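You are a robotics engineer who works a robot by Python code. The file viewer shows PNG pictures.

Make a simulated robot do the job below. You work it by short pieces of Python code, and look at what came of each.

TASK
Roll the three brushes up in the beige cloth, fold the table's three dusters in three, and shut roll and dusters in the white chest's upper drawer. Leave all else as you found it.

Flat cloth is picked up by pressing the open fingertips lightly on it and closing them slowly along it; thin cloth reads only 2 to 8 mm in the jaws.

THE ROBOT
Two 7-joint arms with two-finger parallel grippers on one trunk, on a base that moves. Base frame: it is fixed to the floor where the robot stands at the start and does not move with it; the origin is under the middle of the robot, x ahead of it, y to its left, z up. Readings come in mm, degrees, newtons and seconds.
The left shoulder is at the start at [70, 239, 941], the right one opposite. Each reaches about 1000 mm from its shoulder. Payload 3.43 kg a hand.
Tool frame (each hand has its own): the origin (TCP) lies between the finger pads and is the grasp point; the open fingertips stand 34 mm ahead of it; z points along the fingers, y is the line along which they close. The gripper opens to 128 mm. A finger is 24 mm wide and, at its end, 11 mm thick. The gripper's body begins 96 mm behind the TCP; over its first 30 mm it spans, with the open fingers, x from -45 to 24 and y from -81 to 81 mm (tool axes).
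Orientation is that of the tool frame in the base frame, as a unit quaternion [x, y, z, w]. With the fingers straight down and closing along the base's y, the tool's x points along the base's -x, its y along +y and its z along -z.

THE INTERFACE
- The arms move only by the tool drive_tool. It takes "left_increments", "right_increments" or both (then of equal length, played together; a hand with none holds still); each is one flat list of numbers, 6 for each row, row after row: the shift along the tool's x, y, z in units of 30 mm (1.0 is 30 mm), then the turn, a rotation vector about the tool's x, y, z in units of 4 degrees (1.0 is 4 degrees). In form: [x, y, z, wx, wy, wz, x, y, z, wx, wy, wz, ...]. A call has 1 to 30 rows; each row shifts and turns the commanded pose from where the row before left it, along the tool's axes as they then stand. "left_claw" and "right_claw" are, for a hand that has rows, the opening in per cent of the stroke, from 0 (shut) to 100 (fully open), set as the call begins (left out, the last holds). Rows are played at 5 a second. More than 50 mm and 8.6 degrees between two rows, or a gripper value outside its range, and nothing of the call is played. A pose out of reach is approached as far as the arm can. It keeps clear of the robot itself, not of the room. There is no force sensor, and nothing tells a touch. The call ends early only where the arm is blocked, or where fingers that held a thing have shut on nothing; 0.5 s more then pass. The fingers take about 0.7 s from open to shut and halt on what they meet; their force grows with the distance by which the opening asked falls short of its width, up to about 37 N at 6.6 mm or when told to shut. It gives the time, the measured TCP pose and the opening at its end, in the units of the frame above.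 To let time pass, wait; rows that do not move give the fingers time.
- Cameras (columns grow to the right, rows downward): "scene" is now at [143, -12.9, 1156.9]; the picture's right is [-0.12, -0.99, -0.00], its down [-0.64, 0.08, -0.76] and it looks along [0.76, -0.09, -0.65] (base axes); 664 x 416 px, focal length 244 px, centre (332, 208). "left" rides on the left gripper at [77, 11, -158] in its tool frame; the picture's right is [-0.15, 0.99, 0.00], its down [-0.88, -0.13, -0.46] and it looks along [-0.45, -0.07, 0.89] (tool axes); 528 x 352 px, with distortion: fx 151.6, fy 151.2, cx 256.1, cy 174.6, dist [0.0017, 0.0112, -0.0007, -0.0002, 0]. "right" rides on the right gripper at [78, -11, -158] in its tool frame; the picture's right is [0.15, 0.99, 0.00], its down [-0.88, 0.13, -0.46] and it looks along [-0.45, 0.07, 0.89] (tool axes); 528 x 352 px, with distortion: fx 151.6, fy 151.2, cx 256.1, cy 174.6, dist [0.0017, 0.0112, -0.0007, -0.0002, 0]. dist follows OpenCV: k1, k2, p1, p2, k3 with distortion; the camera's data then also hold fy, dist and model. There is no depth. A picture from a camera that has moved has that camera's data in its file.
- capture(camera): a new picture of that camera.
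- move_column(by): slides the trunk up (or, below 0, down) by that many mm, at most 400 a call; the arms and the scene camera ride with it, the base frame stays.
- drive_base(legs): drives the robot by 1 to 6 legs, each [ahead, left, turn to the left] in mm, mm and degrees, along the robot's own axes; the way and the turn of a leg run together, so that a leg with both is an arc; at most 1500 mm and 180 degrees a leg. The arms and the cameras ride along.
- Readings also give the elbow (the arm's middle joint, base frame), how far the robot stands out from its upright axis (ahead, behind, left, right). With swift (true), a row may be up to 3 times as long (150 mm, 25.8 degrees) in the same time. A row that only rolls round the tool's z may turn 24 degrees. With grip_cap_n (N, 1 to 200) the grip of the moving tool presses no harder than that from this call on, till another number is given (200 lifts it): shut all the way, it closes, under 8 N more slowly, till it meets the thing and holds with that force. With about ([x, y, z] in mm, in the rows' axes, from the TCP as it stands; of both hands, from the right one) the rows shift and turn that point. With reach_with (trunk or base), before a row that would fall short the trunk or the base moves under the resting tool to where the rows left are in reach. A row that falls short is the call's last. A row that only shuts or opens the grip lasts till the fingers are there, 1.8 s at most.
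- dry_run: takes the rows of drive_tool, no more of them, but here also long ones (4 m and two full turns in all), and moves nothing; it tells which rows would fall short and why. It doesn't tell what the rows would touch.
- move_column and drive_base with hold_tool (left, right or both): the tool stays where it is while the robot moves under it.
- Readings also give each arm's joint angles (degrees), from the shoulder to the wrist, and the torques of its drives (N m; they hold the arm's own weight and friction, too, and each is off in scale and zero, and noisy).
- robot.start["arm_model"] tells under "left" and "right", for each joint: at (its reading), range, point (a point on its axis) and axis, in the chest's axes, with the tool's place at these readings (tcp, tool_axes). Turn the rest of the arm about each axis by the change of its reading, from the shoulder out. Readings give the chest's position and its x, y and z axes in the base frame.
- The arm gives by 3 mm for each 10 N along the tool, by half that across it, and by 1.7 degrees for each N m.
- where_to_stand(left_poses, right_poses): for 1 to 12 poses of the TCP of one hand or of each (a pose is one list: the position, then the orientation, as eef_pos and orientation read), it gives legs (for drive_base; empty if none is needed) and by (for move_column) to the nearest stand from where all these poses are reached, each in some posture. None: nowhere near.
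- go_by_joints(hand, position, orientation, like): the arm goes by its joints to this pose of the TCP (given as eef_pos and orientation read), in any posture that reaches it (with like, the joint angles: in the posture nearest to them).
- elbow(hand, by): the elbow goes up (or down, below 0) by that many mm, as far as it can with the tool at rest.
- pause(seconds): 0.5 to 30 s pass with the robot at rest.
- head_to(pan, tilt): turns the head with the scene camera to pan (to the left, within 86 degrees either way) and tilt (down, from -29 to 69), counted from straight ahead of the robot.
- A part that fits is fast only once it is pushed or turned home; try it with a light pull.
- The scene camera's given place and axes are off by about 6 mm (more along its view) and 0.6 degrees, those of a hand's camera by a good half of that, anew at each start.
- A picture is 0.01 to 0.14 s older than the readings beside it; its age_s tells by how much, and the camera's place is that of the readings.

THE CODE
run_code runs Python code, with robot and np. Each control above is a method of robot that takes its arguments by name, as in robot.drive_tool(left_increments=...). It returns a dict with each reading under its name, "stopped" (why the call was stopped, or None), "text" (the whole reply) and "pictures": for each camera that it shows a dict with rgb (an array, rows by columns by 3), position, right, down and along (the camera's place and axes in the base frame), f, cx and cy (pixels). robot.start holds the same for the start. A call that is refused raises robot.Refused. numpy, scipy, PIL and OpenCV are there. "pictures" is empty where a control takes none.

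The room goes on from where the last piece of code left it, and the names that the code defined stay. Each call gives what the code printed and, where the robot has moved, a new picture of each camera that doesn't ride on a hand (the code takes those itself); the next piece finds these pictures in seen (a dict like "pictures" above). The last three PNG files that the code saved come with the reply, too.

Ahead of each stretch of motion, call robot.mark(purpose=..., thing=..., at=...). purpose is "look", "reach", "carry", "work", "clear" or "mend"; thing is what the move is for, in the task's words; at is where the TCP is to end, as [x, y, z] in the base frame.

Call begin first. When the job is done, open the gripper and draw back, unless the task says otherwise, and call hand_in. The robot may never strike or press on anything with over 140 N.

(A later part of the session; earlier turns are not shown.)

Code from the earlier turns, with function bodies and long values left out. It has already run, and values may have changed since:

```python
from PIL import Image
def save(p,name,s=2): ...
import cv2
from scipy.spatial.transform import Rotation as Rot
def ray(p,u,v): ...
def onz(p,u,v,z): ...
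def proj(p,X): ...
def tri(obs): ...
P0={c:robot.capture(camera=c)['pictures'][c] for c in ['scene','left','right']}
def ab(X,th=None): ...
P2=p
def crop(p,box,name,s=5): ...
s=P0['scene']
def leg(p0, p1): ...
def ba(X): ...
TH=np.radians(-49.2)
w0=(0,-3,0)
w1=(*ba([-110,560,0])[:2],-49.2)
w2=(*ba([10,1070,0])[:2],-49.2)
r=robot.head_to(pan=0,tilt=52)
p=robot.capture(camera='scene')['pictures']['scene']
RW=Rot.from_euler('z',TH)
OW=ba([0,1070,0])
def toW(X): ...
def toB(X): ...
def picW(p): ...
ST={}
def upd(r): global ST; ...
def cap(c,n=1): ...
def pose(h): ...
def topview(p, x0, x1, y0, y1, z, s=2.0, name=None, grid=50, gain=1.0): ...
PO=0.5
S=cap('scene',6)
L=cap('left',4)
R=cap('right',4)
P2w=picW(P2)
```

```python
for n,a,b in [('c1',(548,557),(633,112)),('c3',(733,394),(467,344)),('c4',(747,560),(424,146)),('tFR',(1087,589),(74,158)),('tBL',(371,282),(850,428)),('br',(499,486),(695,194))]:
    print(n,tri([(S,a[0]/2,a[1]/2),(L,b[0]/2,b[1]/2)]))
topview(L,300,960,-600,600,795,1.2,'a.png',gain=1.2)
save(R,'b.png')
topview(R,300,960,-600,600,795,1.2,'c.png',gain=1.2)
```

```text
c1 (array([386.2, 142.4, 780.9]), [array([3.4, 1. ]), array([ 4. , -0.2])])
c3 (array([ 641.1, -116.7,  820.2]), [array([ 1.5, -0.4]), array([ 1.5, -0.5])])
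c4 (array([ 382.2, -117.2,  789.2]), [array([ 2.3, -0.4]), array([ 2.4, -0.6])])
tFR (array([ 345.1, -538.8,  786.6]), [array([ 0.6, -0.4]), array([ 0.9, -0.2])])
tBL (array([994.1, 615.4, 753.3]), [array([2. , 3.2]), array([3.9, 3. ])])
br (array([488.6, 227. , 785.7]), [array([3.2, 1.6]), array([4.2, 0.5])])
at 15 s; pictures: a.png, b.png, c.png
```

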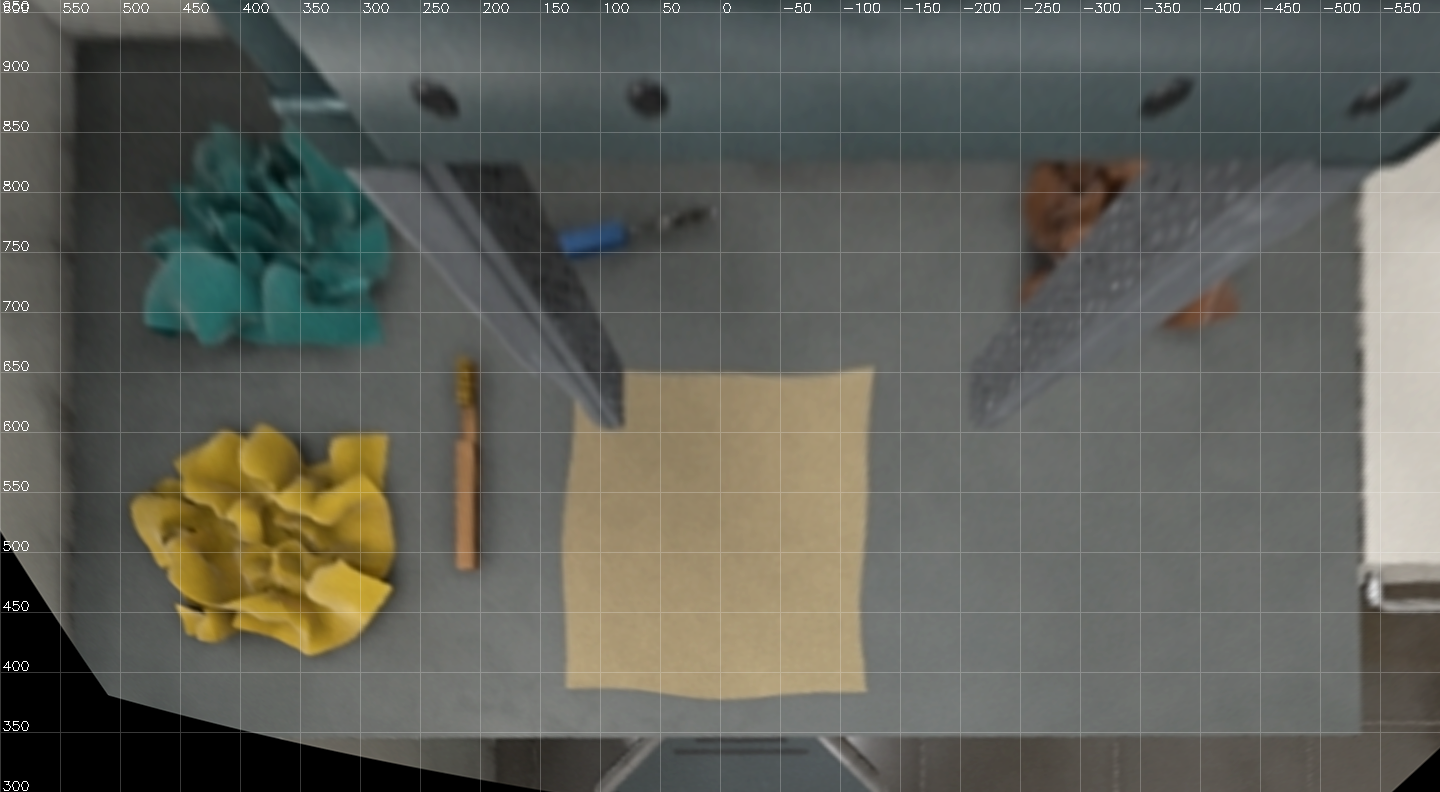

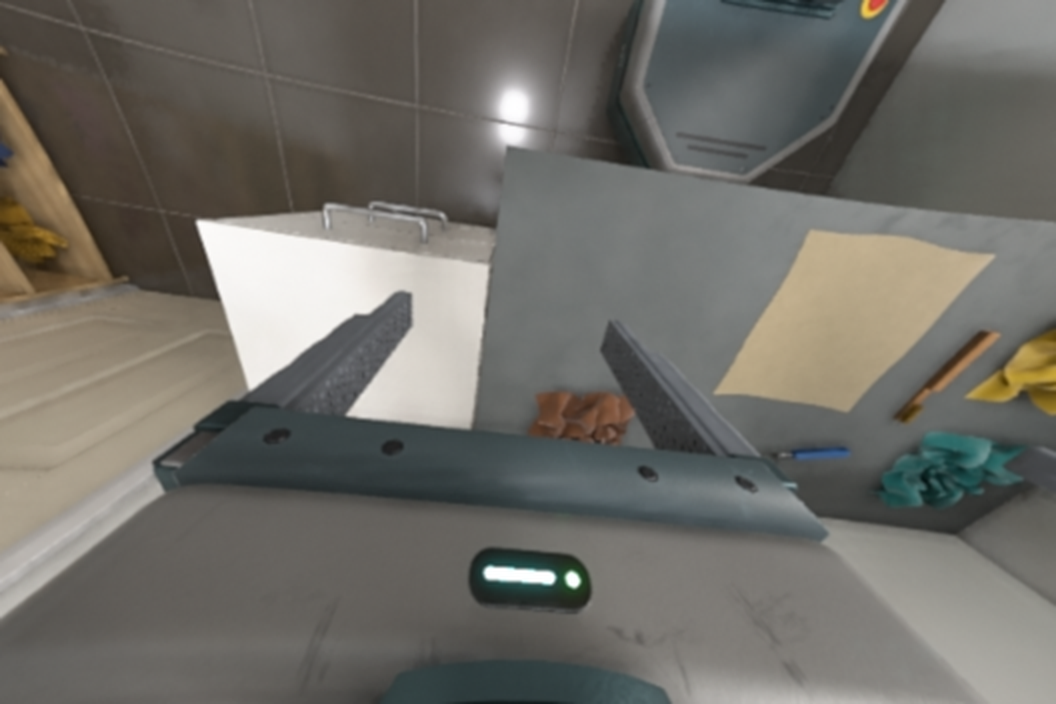

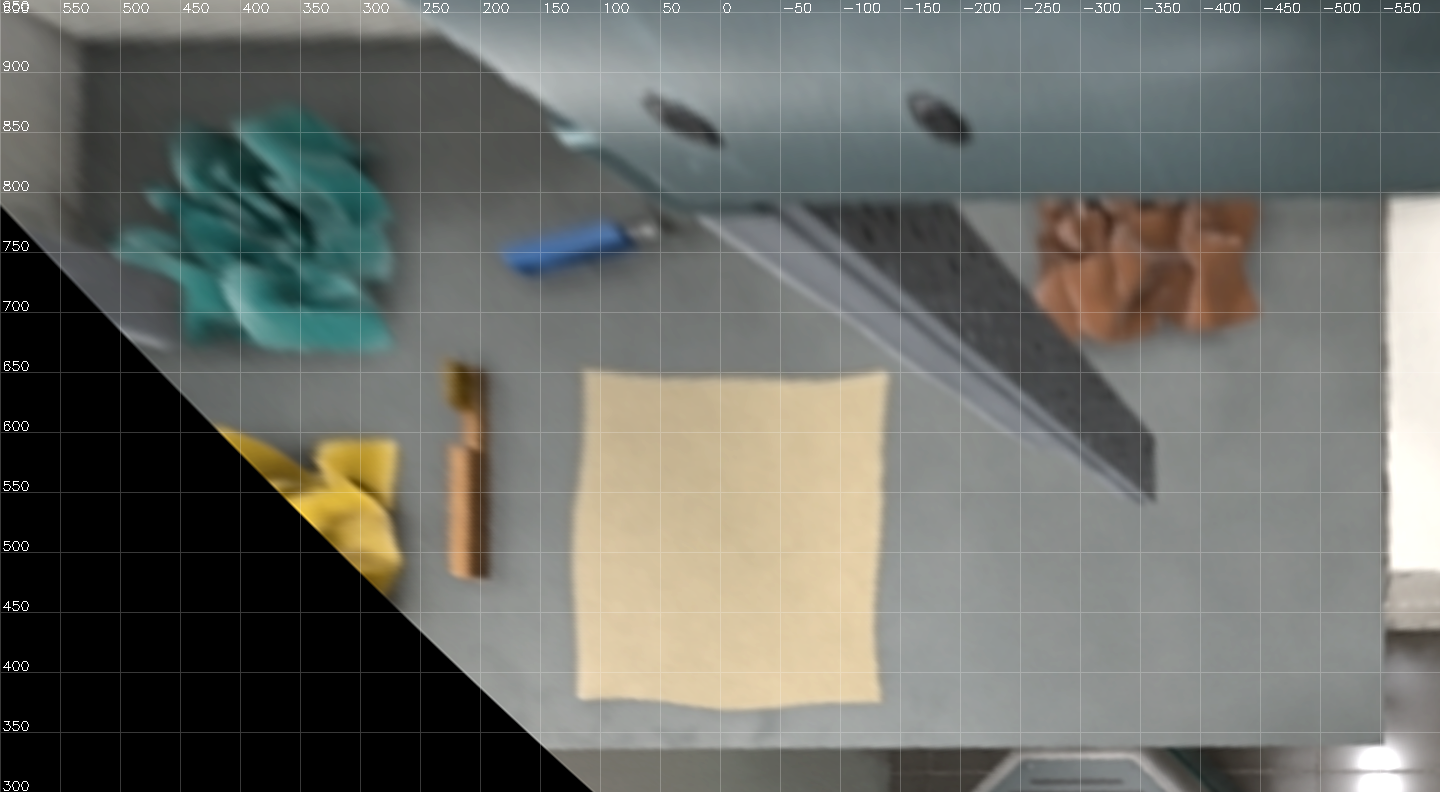

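```python
def zoom(p,box,name,s=6,gain=1.0,marks=()):
    x0,y0,x1,y1=[int(v) for v in box]
    im=np.array(Image.fromarray(p['rgb']).crop((x0,y0,x1,y1)).resize(((x1-x0)*s,(y1-y0)*s),Image.BICUBIC))
    im=np.clip(im*float(gain),0,255).astype(np.uint8)
    st=10 if s>=6 else 20
    for g in range((x0//st+1)*st,x1,st):
        cv2.line(im,((g-x0)*s,0),((g-x0)*s,8),(255,255,0),1);cv2.putText(im,str(g),((g-x0)*s-12,20),0,.4,(255,255,0),1)
    for g in range((y0//st+1)*st,y1,st):
        cv2.line(im,(0,(g-y0)*s),(8,(g-y0)*s),(255,255,0),1);cv2.putText(im,str(g),(10,(g-y0)*s+4),0,.4,(255,255,0),1)
    for m in marks:
        u,v=proj(p,m);cv2.circle(im,(int((u-x0)*s),int((v-y0)*s)),3,(255,0,255),-1)
    Image.fromarray(im).save(name)
def tips(h,w=None):
    P,Q=pose(h);w=ST[h+'_grip_width'] if w is None else w
    return [P+Q.apply([x,sg*(w/2+t),34]) for sg in(-1,1) for x in(-12,12) for t in(0,11)]
zoom(S,(280,90,420,190),'a.png',8,1.4,tips('left'))
zoom(S,(530,110,664,210),'b.png',8,1.2,tips('right'))
zoom(L,(160,120,360,230),'c.png',6,1.3,tips('left'))
```

```text
at 15 s; pictures: a.png, b.png, c.png
```

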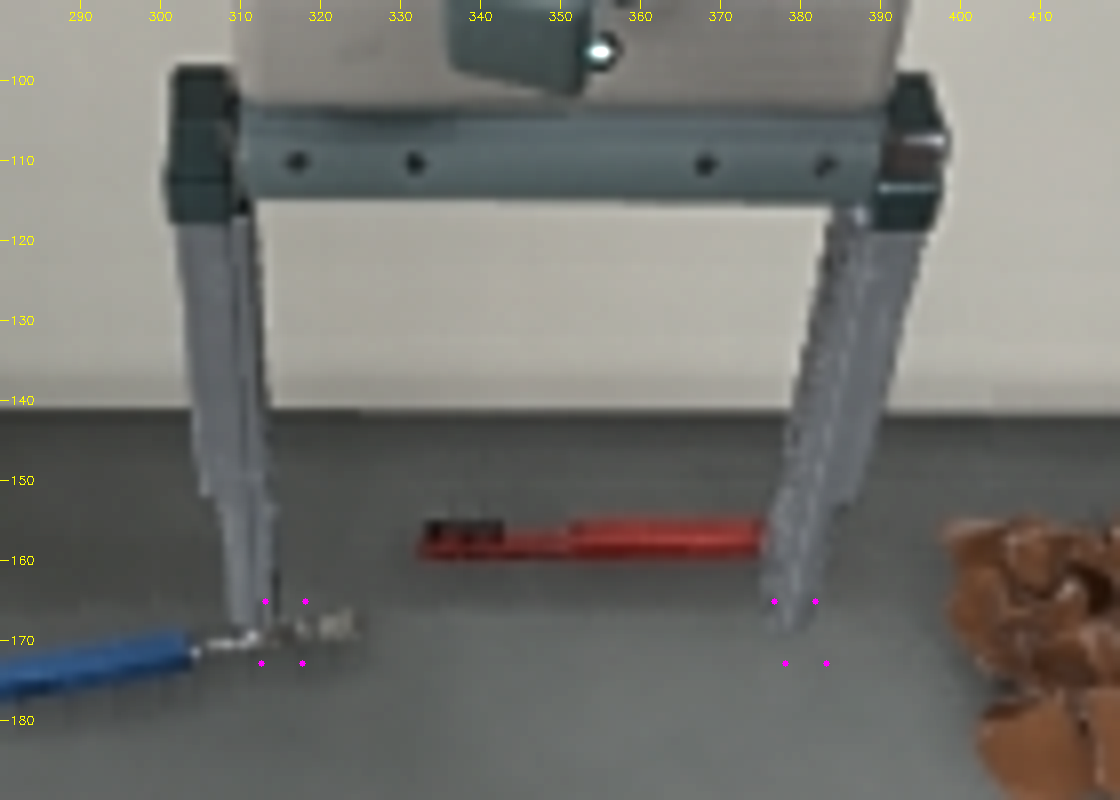

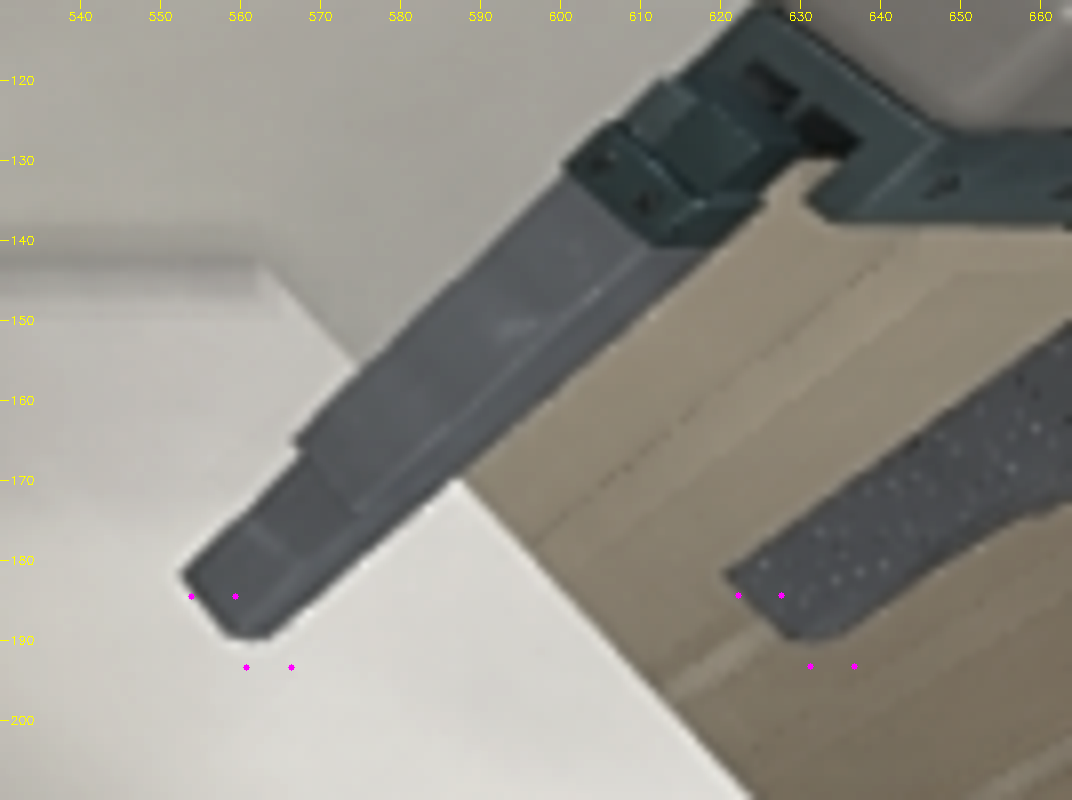

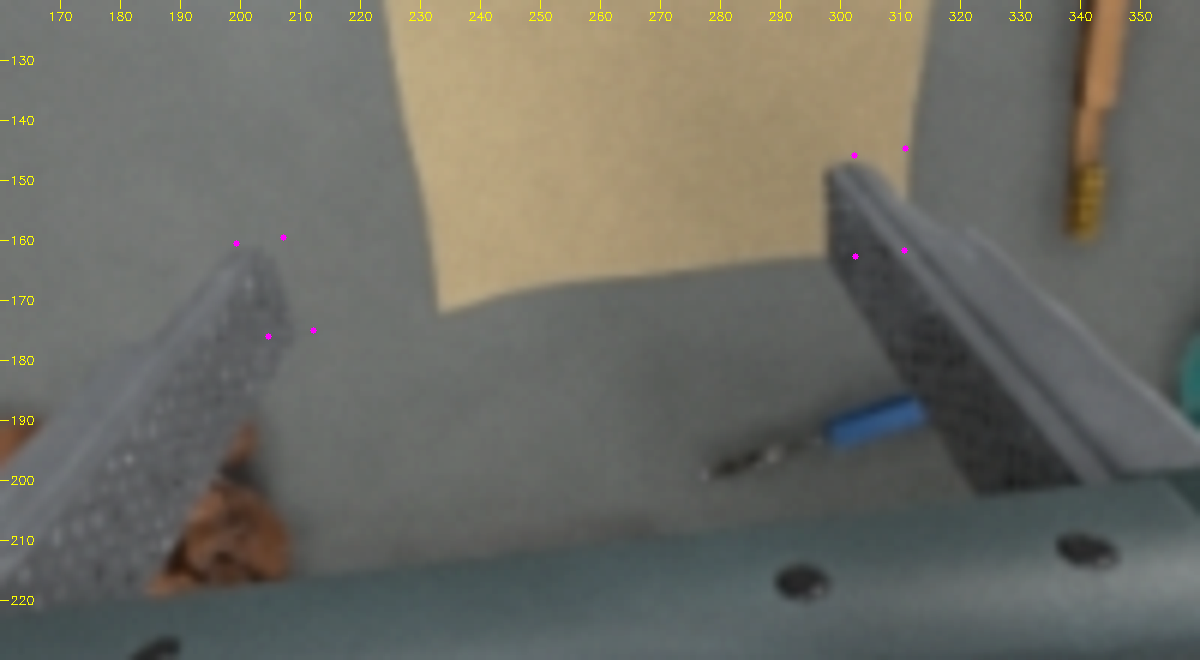

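```python
from scipy.optimize import least_squares
CAL={c:np.zeros(6) for c in['scene','left','right']}
def corr(p,c,cal=None):
    cal=CAL[c] if cal is None else cal
    M0=p.get('M0');P0_=p.get('P0')
    if M0 is None:M0=np.stack([p['right'],p['down'],p['along']],1);P0_=p['position']
    M=M0@Rot.from_rotvec(np.radians(cal[3:])).as_matrix()
    q=dict(p);q.update(M0=M0,P0=P0_,cam=c,position=P0_+M0@cal[:3],right=M[:,0],down=M[:,1],along=M[:,2]);return q
def sub(p,u,v,w=3):
    g=p['rgb'].astype(np.float32)[...,0]
    c=cv2.cornerSubPix(g,np.array([[[u-.5,v-.5]]],np.float32),(w,w),(-1,-1),(3,40,.001))[0,0]+.5
    return c
OBS=[];FIX=[];ONT=set()
def add(c,p,n,u,v,ref=True,sg=.6):
    if ref:
        uu,vv=sub(p,u,v)
        if np.hypot(uu-u,vv-v)<2:u,v=uu,vv
        else:print('no refine',c,n)
    OBS.append((c,p,n,u,v,sg))
for n,(u,v) in dict(c1=(548,557),c2=(576,392),c3=(733,394),c4=(747,560),tFR=(1087,589),tFL=(197,591)).items():add('scene',S,n,u/2,v/2,ref=n[0]=='c')
for n,(u,v) in dict(c1=(633,112),c3=(467,344),c4=(424,146),tFR=(74,158)).items():add('left',L,n,u/2,v/2,ref=n[0]=='c')
for n,(u,v) in dict(c1=(995,254),c2=(849,411),c3=(715,393),c4=(811,229),tFR=(507,146)).items():add('right',R,n,u/2,v/2,ref=n[0]=='c')
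ONT|={'c1','c2','c3','c4','tFR','tFL'}
add('scene',S,'br',249.5,242.3,False,1);add('left',L,'br',347.7,97.2,False,1);add('right',R,'br',495,166,False,1.5)
add('scene',S,'ch',653.5,243,False,1);add('right',R,'ch',98,109.5,False,1)
add('scene',S,'yc',234.3,210.3,False,1);add('right',R,'yc',484,198.5,False,1);add('left',L,'yc',366,136.5,False,1)
def T(h,v):P,Q=pose(h);return P+Q.apply(v)
FIX+=[('left',L,T('left',[0,64,34]),298,156,1),('left',L,T('left',[0,-64,34]),206.5,169,1),
      ('right',R,T('right',[0,64,34]),303.5,168,1.2),('right',R,T('right',[0,-64,34]),205.5,154,1.2),
      ('scene',S,T('left',[0,69,34]),311.7,165.5,1),('scene',S,T('left',[0,-69,34]),378.5,165.7,1),
      ('scene',S,T('right',[0,75,34]),556,185.5,1),('scene',S,T('right',[0,-64,34]),624.5,185.7,1)]
ZT=795.;ZPRIOR=(795,50)
def BA(show=True):
    global ZT,PTS
    names=sorted({o[2] for o in OBS});x0=[]
    for n in names:
        o=[o for o in OBS if o[2]==n][0];x0+=list(onz(corr(o[1],o[0]),o[3],o[4],ZT))
    x0=np.r_[CAL['scene'],CAL['left'],CAL['right'],ZT,x0]
    def f(x):
        cal=dict(scene=x[:6],left=x[6:12],right=x[12:18]);X=dict(zip(names,x[19:].reshape(-1,3)));r=[]
        for c,p,n,u,v,sg in OBS:r+=list((proj(corr(p,c,cal[c]),X[n])-[u,v])/sg)
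        for c,p,Y,u,v,sg in FIX:r+=list((proj(corr(p,c,cal[c]),Y)-[u,v])/sg)
        for n in names:
            if n in ONT:r.append((X[n][2]-x[18]-(2 if n[0]=='c' else 0))/1.)
        r+=list(x[:6]/[5,5,8,.6,.6,.6])+list(x[6:12]/[3,3,4,.4,.4,.4])+list(x[12:18]/[3,3,4,.4,.4,.4])+[(x[18]-ZPRIOR[0])/ZPRIOR[1]]
        return np.array(r)
    s_=least_squares(f,x0,loss='soft_l1');x=s_.x
    CAL.update(scene=x[:6],left=x[6:12],right=x[12:18]);ZT=x[18];PTS=dict(zip(names,x[19:].reshape(-1,3)))
    if show:
        with np.printoptions(precision=2):print(CAL)
        print('ZT',ZT,np.sqrt(np.linalg.inv(s_.jac.T@s_.jac)[18,18]));print(PTS);print(f(x)[:2*(len(OBS)+len(FIX))])
BA()
zoom(R,(160,120,360,230),'c.png',6,1.3,[])
```

```text
{'scene': array([ 1.69,  1.5 ,  7.8 , -0.65,  0.59, -0.13]), 'left': array([ 5.17, -1.24, -3.41,  0.01,  0.02,  0.04]), 'right': array([ 0.31, -0.38,  7.09, -0.01,  0.14,  0.28])}
ZT 775.9089766730577 3.1371369079260254
{'br': array([485.9, 224.6, 783.3]), 'c1': array([381.7, 140.7, 777.8]), 'c2': array([664.8, 133.9, 777.9]), 'c3': array([ 661. , -126.8,  777.9]), 'c4': array([ 378.7, -120. ,  778.1]), 'ch': array([ 488.4, -954.5,  776.4]), 'tFL': array([340.3, 575.3, 775.9]), 'tFR': array([ 340.4, -550.6,  775.8]), 'yc': array([601.3, 294.3, 782.3])}
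[ 0.4  0.1 -0.   0.1 -0.1  0.1  0.  -0.1 -0.2 -0.  -0.   0.   0.3  0.  -0.1  0.3  0.3 -0.2 -0.3  0.3  0.1  0.2 -0.   0.1  0.  -0.2 -0.3 -0.1  0.1
 -0.2 -0.1  0.5 -0.2  0.5  0.3  0.1  0.   0.1  0.   0.1  0.3  0.3 -0.1  0.3  0.3 -0.  -0.1 -0.2  0.3 -0.5 -0.7 -0.6  0.7  0.4  0.5 -0.7 -1.1 -0.7
 -0.2  0.3  0.4  0.2]
at 15 s; pictures: c.png
```

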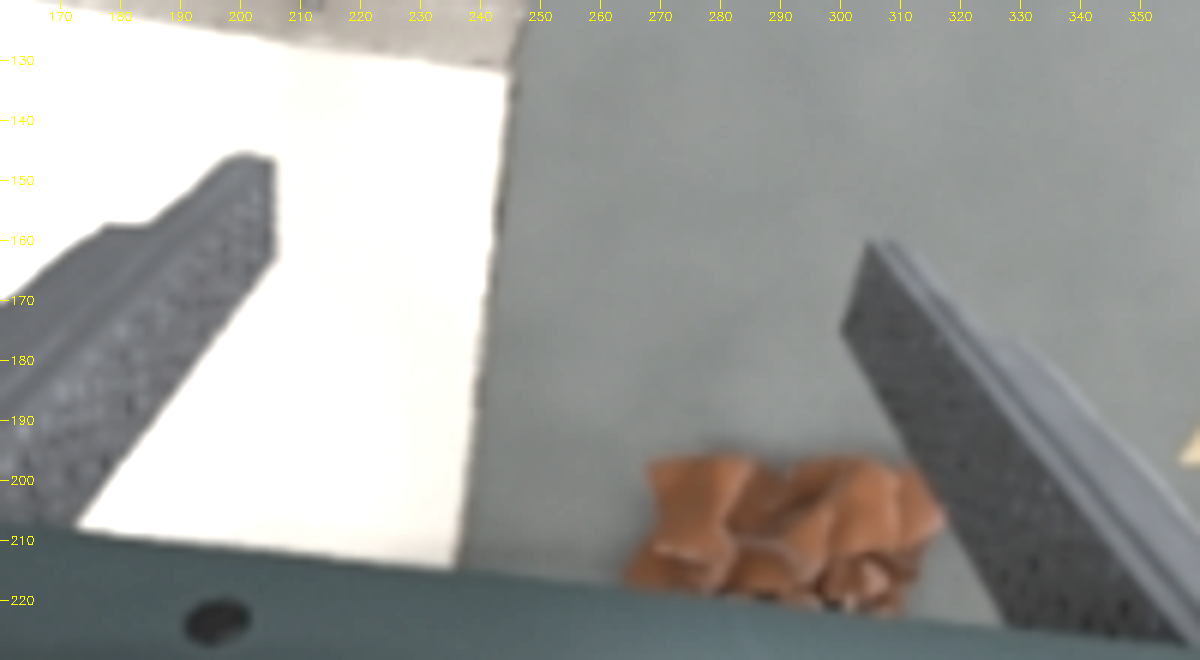

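```python
from scipy.spatial.transform import Slerp
_cap=cap
def cap(c,n=3):return corr(_cap(c,n),c)
S=corr(S,'scene');L=corr(L,'left');R=corr(R,'right')
DOWN=Rot.from_quat([0,1,0,0])
def rz(a):return Rot.from_euler('z',a,degrees=True)
def ry(a):return Rot.from_euler('y',a,degrees=True)
def rx(a):return Rot.from_euler('x',a,degrees=True)
def ori(yaw=0,fwd=0,left=0):
    # yaw about the vertical, then fingers lean forward(+x)/left(+y) in table axes
    return ry(-fwd)*rx(left)*rz(yaw)*DOWN
CMD={}
def sync(*hs):
    for h in hs or('left','right'):CMD[h]=pose(h)
sync()
def seg_cost(a,b,v,w):return max(np.linalg.norm(b[0]-a[0])/v,np.degrees((a[1].inv()*b[1]).magnitude())/w,1e-3)
def interp(wps,ts,t):
    i=min(np.searchsorted(ts,t,'right')-1,len(wps)-2);f=np.clip((t-ts[i])/(ts[i+1]-ts[i]),0,1)
    a,b=wps[i],wps[i+1];return a[0]+(b[0]-a[0])*f,a[1]*Rot.from_rotvec((a[1].inv()*b[1]).as_rotvec()*f)
def plan(tg,v=42,w=7.5,ease=True,n=None):
    # tg: {hand:[(pos,rot),...]}; equal numbers of waypoints are played in step
    W={h:[CMD[h]]+[(np.array(p,float),q) for p,q in l] for h,l in tg.items()}
    cs={h:np.array([seg_cost(a,b,v,w) for a,b in zip(l,l[1:])]) for h,l in W.items()}
    if len({len(c) for c in cs.values()})==1:
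        m=np.max(list(cs.values()),0);cs={h:m for h in cs}
    tot=max(c.sum() for c in cs.values())
    if n is None:n=int(np.ceil(tot+(1.3 if ease and tot>1.5 else 0)))
    n=max(n,1);wt=np.ones(n)
    if ease and n>=4:wt[0]=.55;wt[-1]=.35;wt[-2]=.8
    u=np.cumsum(wt)/wt.sum();out={}
    for h,l in W.items():
        ts=np.r_[0,np.cumsum(cs[h])]/cs[h].sum();out[h]=[interp(l,ts,t) for t in u]
    return out
def rows(start,ps):
    o=[];a=start
    for b in ps:
        o+=list(a[1].inv().apply(b[0]-a[0])/30)+list(np.degrees((a[1].inv()*b[1]).as_rotvec())/4);a=b
    return [float(x) for x in o]
def status(*hs):
    for h in hs or('left','right'):
        P,Q=pose(h);print(h,'P',P,'err',P-CMD[h][0],'ang %.1f'%np.degrees((Q.inv()*CMD[h][1]).magnitude()),'w',ST[h+'_grip_width'],'q',np.round(ST[h+'_joint angles']).astype(int),'elb',toW(ST[h+'_elbow']).round())
def play(pl,claw={},quiet=False,**kw):
    n=len(next(iter(pl.values())))
    for i in range(0,n,30):
        a={}
        for h,ps in pl.items():
            a[h+'_increments']=rows(CMD[h],ps[i:i+30])
            if h in claw and i==0:a[h+'_claw']=float(np.clip(claw[h]/1.28,0,100))
        r=upd(robot.drive_tool(**a,**kw))
        for h,ps in pl.items():CMD[h]=ps[i:i+30][-1]
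        if r['stopped']:
            print('STOPPED',r['stopped']);status(*pl);sync(*pl);raise RuntimeError('stopped')
    extra=[l for l in r['text'].split('\n') if not any(l.startswith(k) for k in list(r.keys())+['at '])]
    if extra:print(extra)
    if not quiet:status(*pl)
    return r
def go(left=None,right=None,lw=None,rw=None,v=42,w=7.5,n=None,ease=True,quiet=False,**kw):
    tg={h:l for h,l in(('left',left),('right',right)) if l is not None}
    cl={h:c for h,c in(('left',lw),('right',rw)) if c is not None}
    for h in cl:
        if h not in tg:tg[h]=[CMD[h]]*(len(next(iter(tg.values()))) if tg else 1)
    return play(plan(tg,v,w,ease,n),cl,quiet,**kw)
def dry(left=None,right=None):
    a={}
    tg={h:[(np.array(p,float),q) for p,q in l] for h,l in(('left',left),('right',right)) if l is not None}
    for h,l in tg.items():a[h+'_increments']=rows(CMD[h],l)
    print(robot.dry_run(**a)['text'])
def mark(purpose,thing,at):robot.mark(purpose=purpose,thing=thing,at=[float(x) for x in toB(at)])
def PB(p,q):return [float(x) for x in np.r_[toB(p),(RW*q).as_quat()]]
def base():
    x,y,h=ST['robot x, y, heading'];return np.r_[toW([x,y,0])[:2],h-np.degrees(TH)]
topview(S,450,920,-250,300,ZT+8,2,'a.png',gain=1.5)
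print(base())
dry(right=[([870,-110,812],ori(90))])
dry(left=[([780,130,812],ori(-90))])
print(robot.where_to_stand(right_poses=[PB([870,-110,812],ori(90)),PB([540,-50,812],ori(90))],left_poses=[PB([780,130,812],ori(-90)),PB([540,50,812],ori(-90))])['text'])
```

```text
[ 3.8 -2.1  0.1]
right hand would fall short: row 1 (row 1: the arm is stretched; short by 66.0 mm and 9.0 degrees; no clear posture reaches the last pose from here; it does with the base 100.0 mm ahead and 0.0 to the left and the trunk moved by -150.0; it does with the tool turned by [-23.0, -20.0, 0.0] degrees about the base axes; with reach_with the robot looks for a place from which the rows are in reach)
every row is in reach
legs: [[225.0, 0.0, 0.0]]
by: 0.0
at 15 s; pictures: scene, a.png
```

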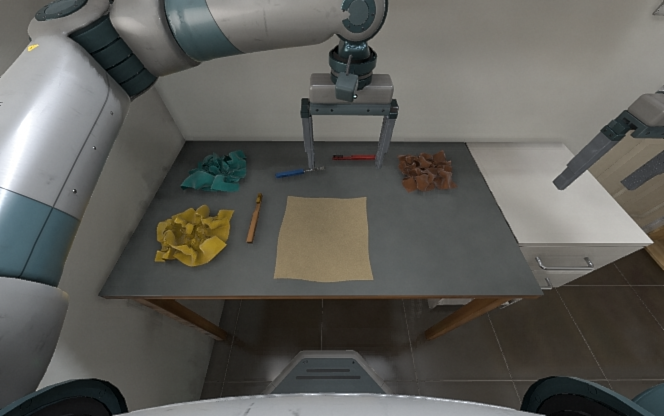

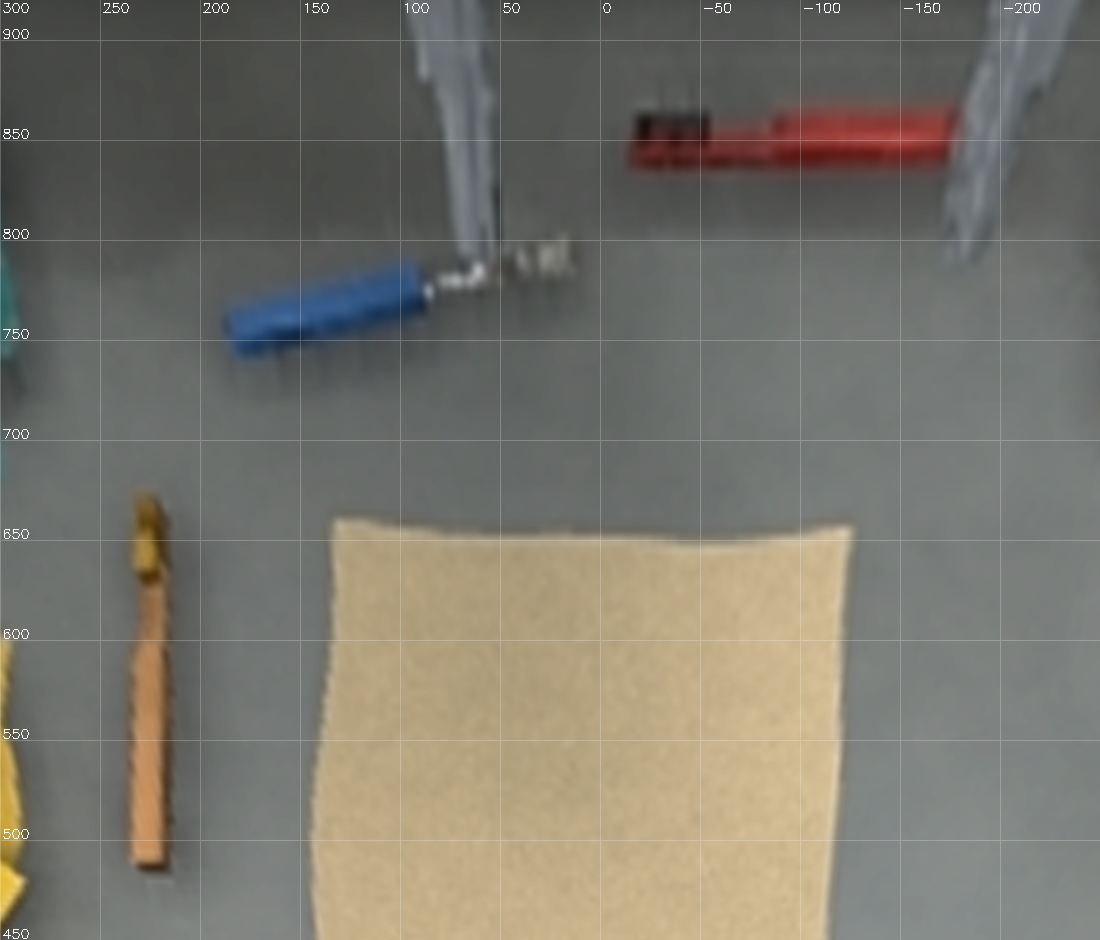

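```python
print(onz(S,350,141.3,ZT),onz(S,466,142.5,ZT),onz(S,185.5,141,ZT))
print(onz(L,400,216,ZT),onz(R,440,264,ZT))
AM=robot.start['arm_model']
def fk(h,q):
    m=AM[h];Rm=Rot.identity();t=np.zeros(3);pts=[]
    for i in range(7):
        p=np.array(m['point'][i]);a=np.array(m['axis'][i]);pts.append(Rm.apply(p)+t)
        Ri=Rot.from_rotvec(a*np.radians(q[i]-m['at'][i]));t=Rm.apply(p-Ri.apply(p))+t;Rm=Rm*Ri
    return Rm.apply(m['tcp'])+t,Rm*Rot.from_matrix(np.array(m['tool_axes']).T),pts
def chest():
    return toW(ST['chest position']),RW.inv()*Rot.from_matrix(np.array(ST['chest axes']).T)
def ik(h,P,Q,q0=None,off=(0,0,0)):
    c,C=chest();c=c+np.array(off);q0=np.array(ST[h+'_joint angles'] if q0 is None else q0,float);rg=np.array(AM[h]['range'])
    def f(q):
        p,r_,_=fk(h,q);return np.r_[c+C.apply(p)-P,200*((C*r_).inv()*Q).as_rotvec(),.01*(q-q0)]
    s_=least_squares(f,np.clip(q0,rg[:,0]+3.1,rg[:,1]-3.1),bounds=(rg[:,0]+3,rg[:,1]-3))
    return s_.x,np.linalg.norm(s_.fun[:6]),[c+C.apply(p) for p in fk(h,s_.x)[2]]
c,C=chest()
for h in('left','right'):print(c+C.apply(fk(h,ST[h+'_joint angles'])[0]),pose(h)[0])
for h,P,Q in[('right',[850,-115,812],ori(-90,4)),('right',[560,20,812],ori(90)),('left',[766,130,812],ori(-76)),('left',[560,20,812],ori(-90)),('left',[520,20,830],ori(-90,80)),('right',[520,20,830],ori(90,80)),('right',[580,20,812],ori(90,-30))]:
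    q,e,pts=ik(h,np.array(P),Q,off=(80,0,0));print(h,P,q,round(e,1),pts[3],pts[5])
```

```text
[957.1 -87.1 775.9] [ 951.8 -559.   775.9] [955.5 577.4 775.9]
[950.7 486.1 775.9] [965.6 414.7 775.9]
[ 523.9  -35.9 1081.3] [ 527.2  -37.2 1079. ]
[ 464.9 -526.2 1082.2] [ 468.  -528.  1079.8]
right [850, -115, 812] [  87.7   11.7 -117.3   56.1  101.4  -62.9  133.2] 0.0 [ 581.5 -298.9 1177.5] [ 833.5 -115.  1047.4]
right [560, 20, 812] [  87.8   10.7 -113.8  108.3   79.8  -67.8   10.1] 0.0 [ 582.7 -290.4 1180.2] [ 560.    19.9 1048. ]
left [766, 130, 812] [ 79.8  23.5 -98.2  77.5  83.3 -76.1 -20.6] 0.0 [ 554.4  379.9 1132.7] [ 766.  130. 1048.]
left [560, 20, 812] [  81.9   18.5 -106.7  112.3   75.1  -75.4    6.7] 0.0 [ 566.6  345.1 1141.1] [ 560.   20. 1048.]
left [520, 20, 830] [  36.4   17.9 -106.8  124.2  -51.5 -112.    -1.7] 0.0 [395.9 340.4 867.9] [287.6  20.  871. ]
right [520, 20, 830] [  34.9   12.3 -104.7  119.9  -51.2 -112.    -3.9] 0.0 [ 393.7 -300.7  855.8] [287.6  19.9 871. ]
right [580, 20, 812] [  79.8    9.  -105.2   80.   111.5  -82.2  -23.1] 0.0 [ 576.8 -276.3 1125.2] [ 698.    19.9 1016.4]
at 15 s; pictures: none, as the robot has not moved
```

```python
mark('reach','red and blue brushes',[850,-112,870])
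upd(robot.drive_base(legs=[[80,0,0]]));sync();print(base())
go(left=[([766,128,875],ori(-76.5))],right=[([845,-112,875],ori(-90,3))],lw=50,rw=50)
L1=cap('left');R1=cap('right')
save(L1,'a.png');save(R1,'b.png')
```

```text
[88.4 -2.5  0. ]
left P [765.5 128.1 874.7] err [-0.5  0.1 -0.3] ang 0.3 w 49.9 q [ 82  25 -91  82  83 -84 -19] elb [ 553.  394. 1151.]
right P [ 844.6 -111.2  874.7] err [-0.4  0.8 -0.3] ang 0.4 w 50.5 q [  96   13 -121   62  108  -65  135] elb [ 581. -307. 1237.]
at 22 s; pictures: scene, a.png, b.png
```

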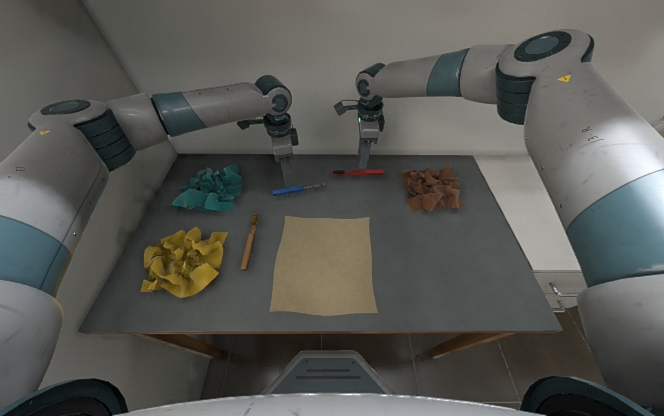

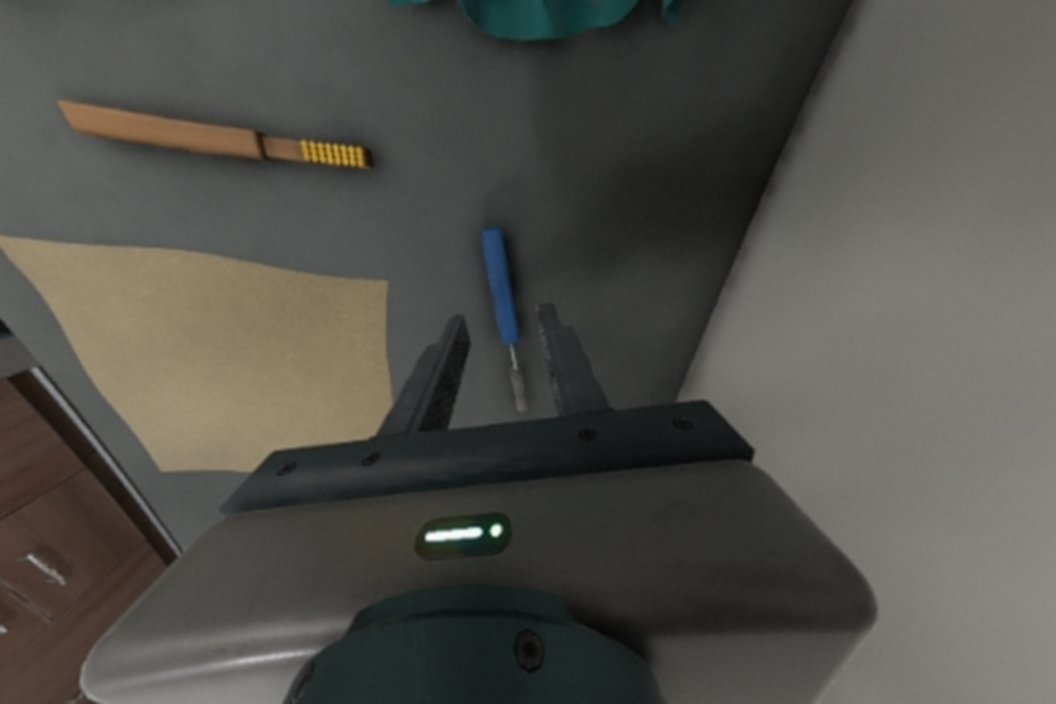

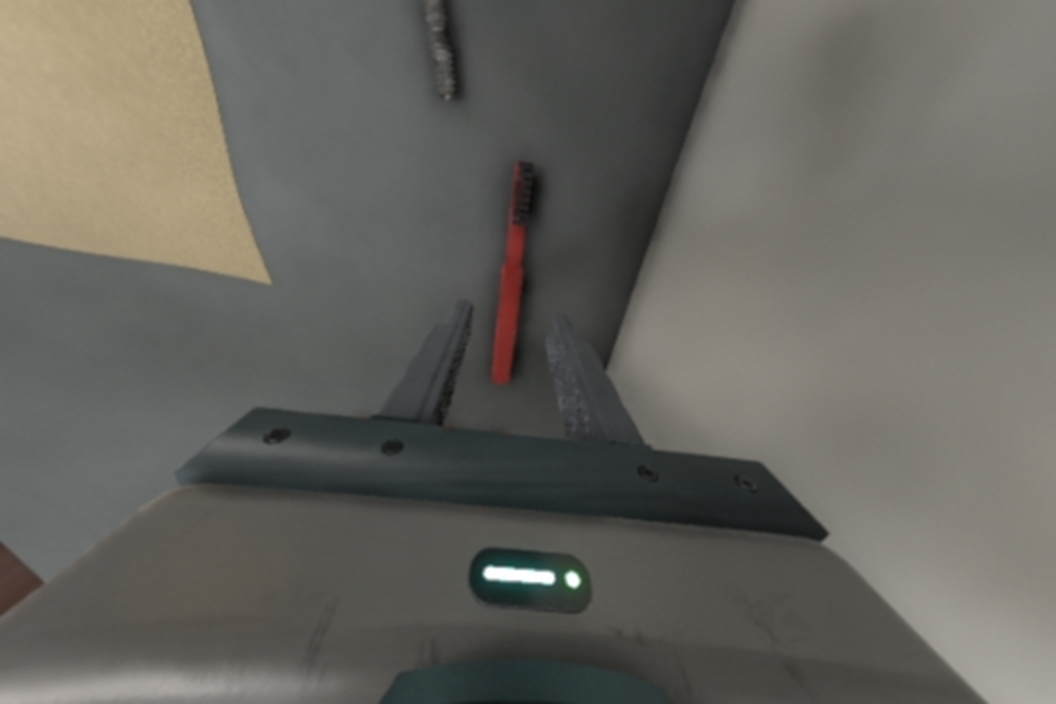

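```python
S1=cap('scene',4)
for n,(u,v) in dict(c1=(270.5,312),c2=(285.3,216),c3=(370,217.5),c4=(377.5,313.5)).items():add('scene',S1,n,u,v)
add('left',L1,'c2',388/2,280/2);add('left',L1,'c4',161/2,471/2,sg=1.);add('right',R1,'c3',272/2,284/2)
BA()
S1=corr(S1,'scene');L1=corr(L1,'left');R1=corr(R1,'right')
topview(L1,450,850,-20,300,ZT+12,2.5,'a.png',gain=1.5,grid=25)
topview(R1,700,950,-230,90,ZT+12,3,'b.png',gain=1.5,grid=25)
zoom(L1,(20,35,280,215),'c.png',5,1.5)
```

```text
{'scene': array([ 1.51,  1.5 ,  7.88, -0.66,  0.6 , -0.15]), 'left': array([ 5.49, -1.13, -4.01, -0.  , -0.  ,  0.03]), 'right': array([ 0.14, -0.92,  6.96, -0.04,  0.18,  0.31])}
ZT 776.5427371901475 1.7439422434335867
{'br': array([485.5, 224.3, 784.2]), 'c1': array([381.5, 140.9, 778.4]), 'c2': array([663.8, 134.7, 778.6]), 'c3': array([ 660.8, -127.2,  778.7]), 'c4': array([ 378.5, -120. ,  778.5]), 'ch': array([ 487.5, -951.9,  778.5]), 'tFL': array([339.9, 574.3, 776.5]), 'tFR': array([ 340.2, -550.4,  776.5]), 'yc': array([600.7, 293.9, 783.4])}
[ 0.1  0.  -0.6  0.2  0.1 -0.1  0.1 -0.2 -0.1 -0.  -0.   0.   0.4 -0.2 -0.3  0.3  0.2 -0.3 -0.1  0.2  0.   0.2  0.4 -0.1 -0.2 -0.1 -0.4 -0.   0.1
 -0.2 -0.1  0.4 -0.2  0.4  0.3  0.1  0.   0.   0.   0.1  0.3  0.1 -0.1  0.2  0.3 -0.1  0.3 -0.   0.3  0.4  0.   0.2 -0.2 -0.1  0.4  0.3 -0.3  0.2
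  0.  -0.3 -0.4 -0.2  0.3 -0.6 -0.7 -0.3  0.7  0.7  0.5 -0.7 -1.1 -0.7 -0.2  0.3  0.3  0.2]
at 22 s; pictures: a.png, b.png, c.png
```

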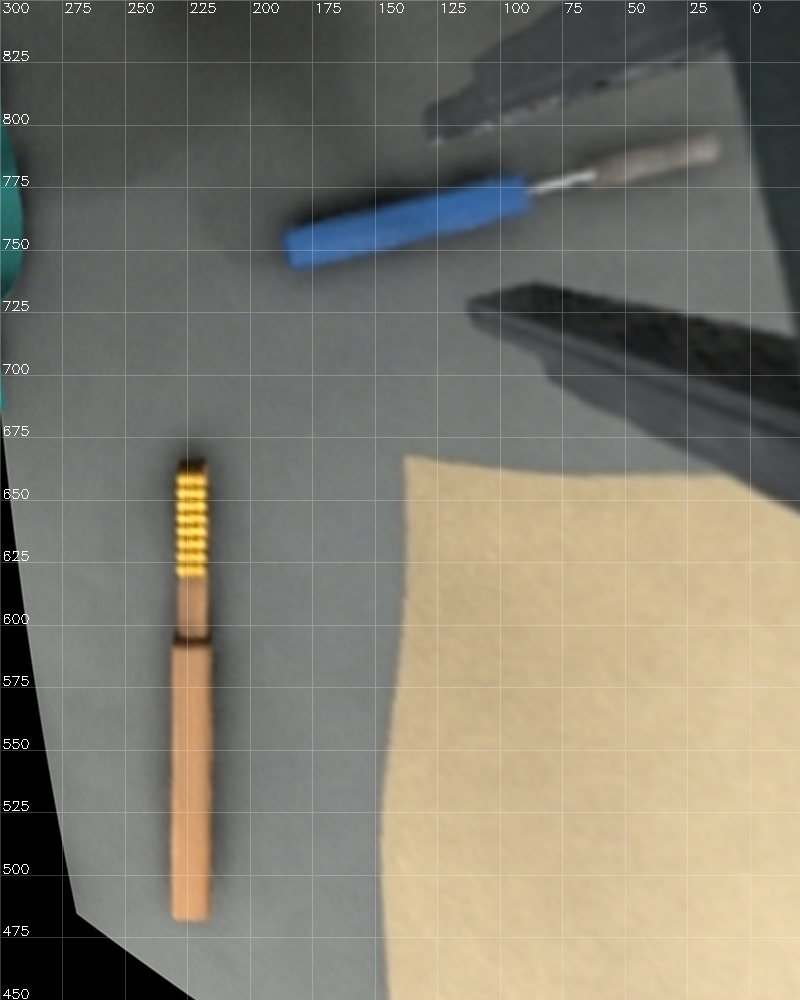

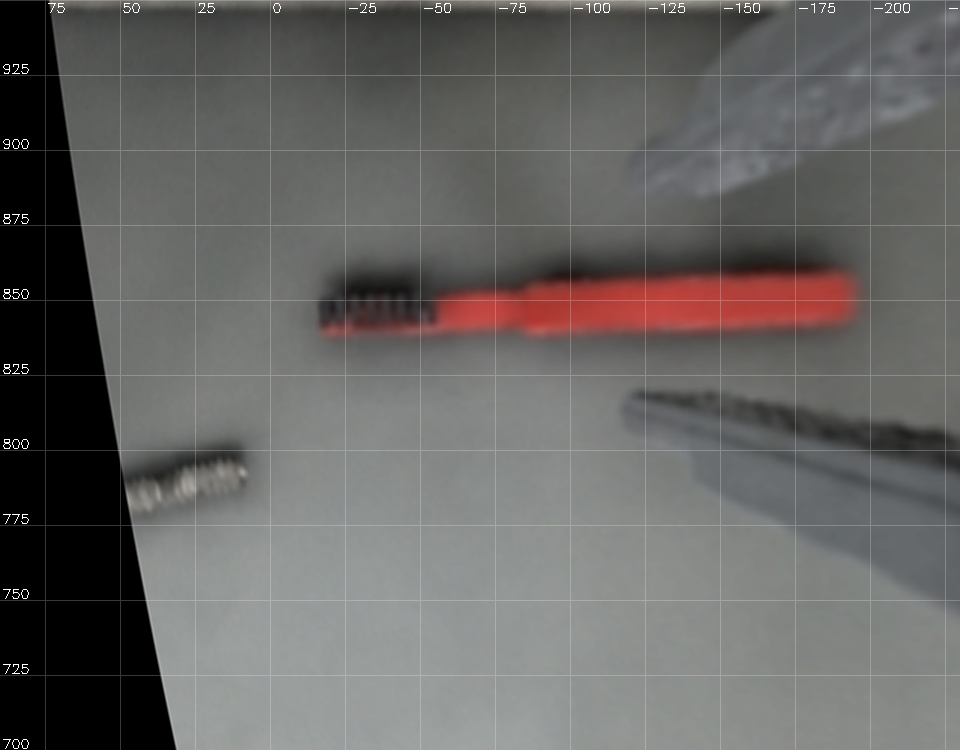

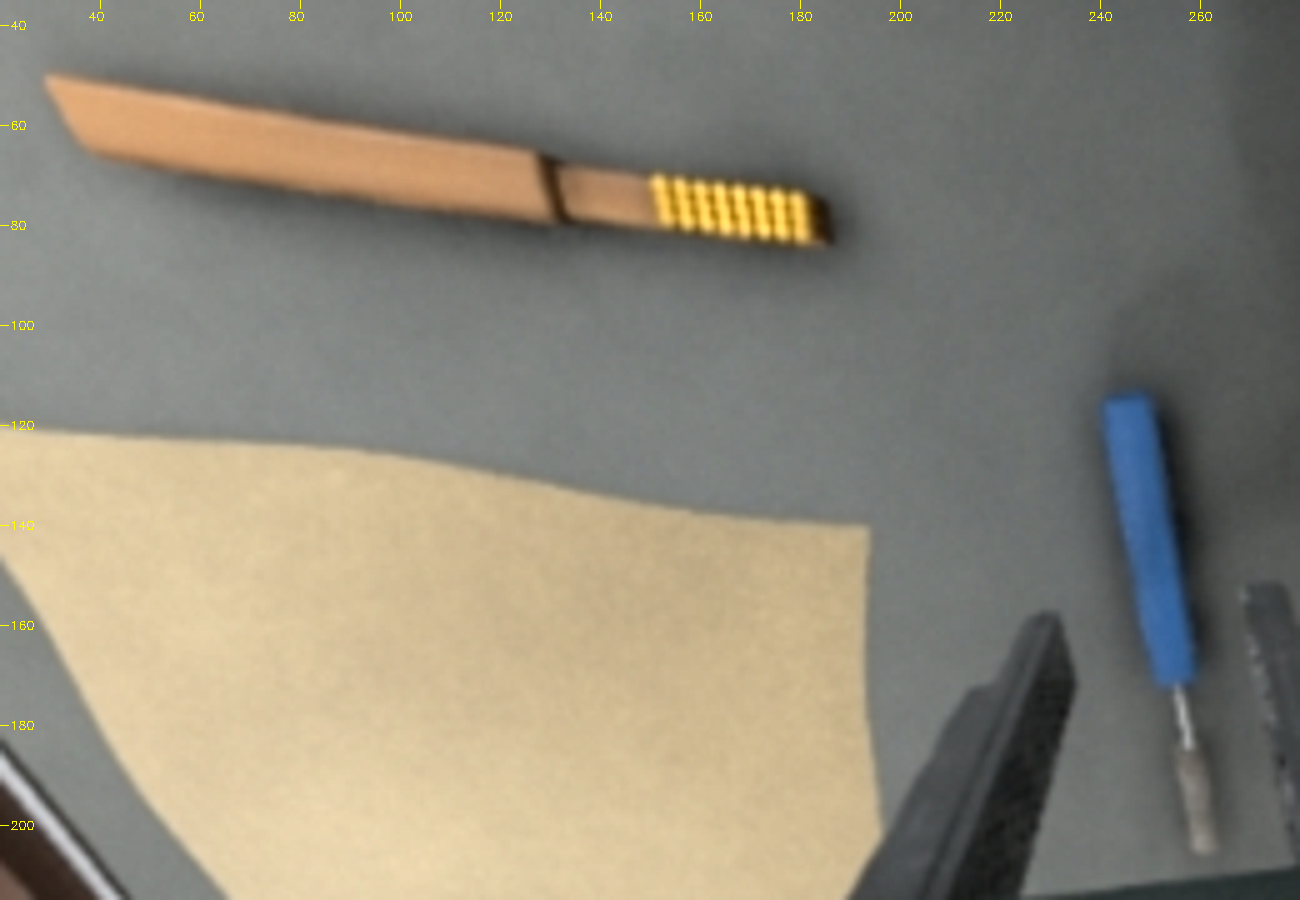

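```python
ZG=ZT+34
mark('reach','red and blue brushes',[848.3,-125,ZG+3])
go(left=[([763.8,127.5,ZG+3],ori(-77.2))],right=[([847.5,-125,ZG+3],ori(-88.2,2))],lw=40,rw=40,v=30)
go(lw=0,rw=0,grip_cap_n=20)
mark('carry','red brush',[575,18,ZG+60])
go(left=[([760,130,ZG+30],ori(-78)),([700,215,ZG+75],ori(-90))],right=[([845,-125,ZG+30],ori(-88.2,2)),([815,-120,ZG+60],ori(-70))])
L2=cap('left');R2=cap('right')
save(L2,'a.png');save(R2,'b.png')
```

```text
left P [763.4 127.4 814.5] err [-0.4 -0.1  1. ] ang 0.2 w 40.0 q [ 77  24 -92  80  79 -80 -21] elb [ 549.  386. 1116.]
right P [ 846.9 -124.1  814.5] err [-0.6  0.9  1. ] ang 0.2 w 39.4 q [  90   12 -120   57  106  -63  130] elb [ 582. -303. 1190.]
left P [763.7 127.6 814.4] err [-0.1  0.1  0.9] ang 0.1 w 15.1 q [ 77  24 -92  80  79 -80 -21] elb [ 549.  386. 1116.]
right P [ 847.3 -124.6  814.1] err [-0.2  0.4  0.6] ang 0.3 w 15.1 q [  89   12 -120   57  106  -63  130] elb [ 582. -303. 1189.]
left P [700.1 216.  885. ] err [ 0.1  1.  -0.5] ang 0.5 w 15.1 q [ 82  40 -92 100  83 -84 -30] elb [ 501.  490. 1162.]
right P [ 814.6 -119.   870.9] err [-0.4  1.   0.4] ang 0.3 w 15.1 q [  96   16 -120   68  107  -66  118] elb [ 577. -329. 1237.]
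at 26 s; pictures: scene, a.png, b.png
```

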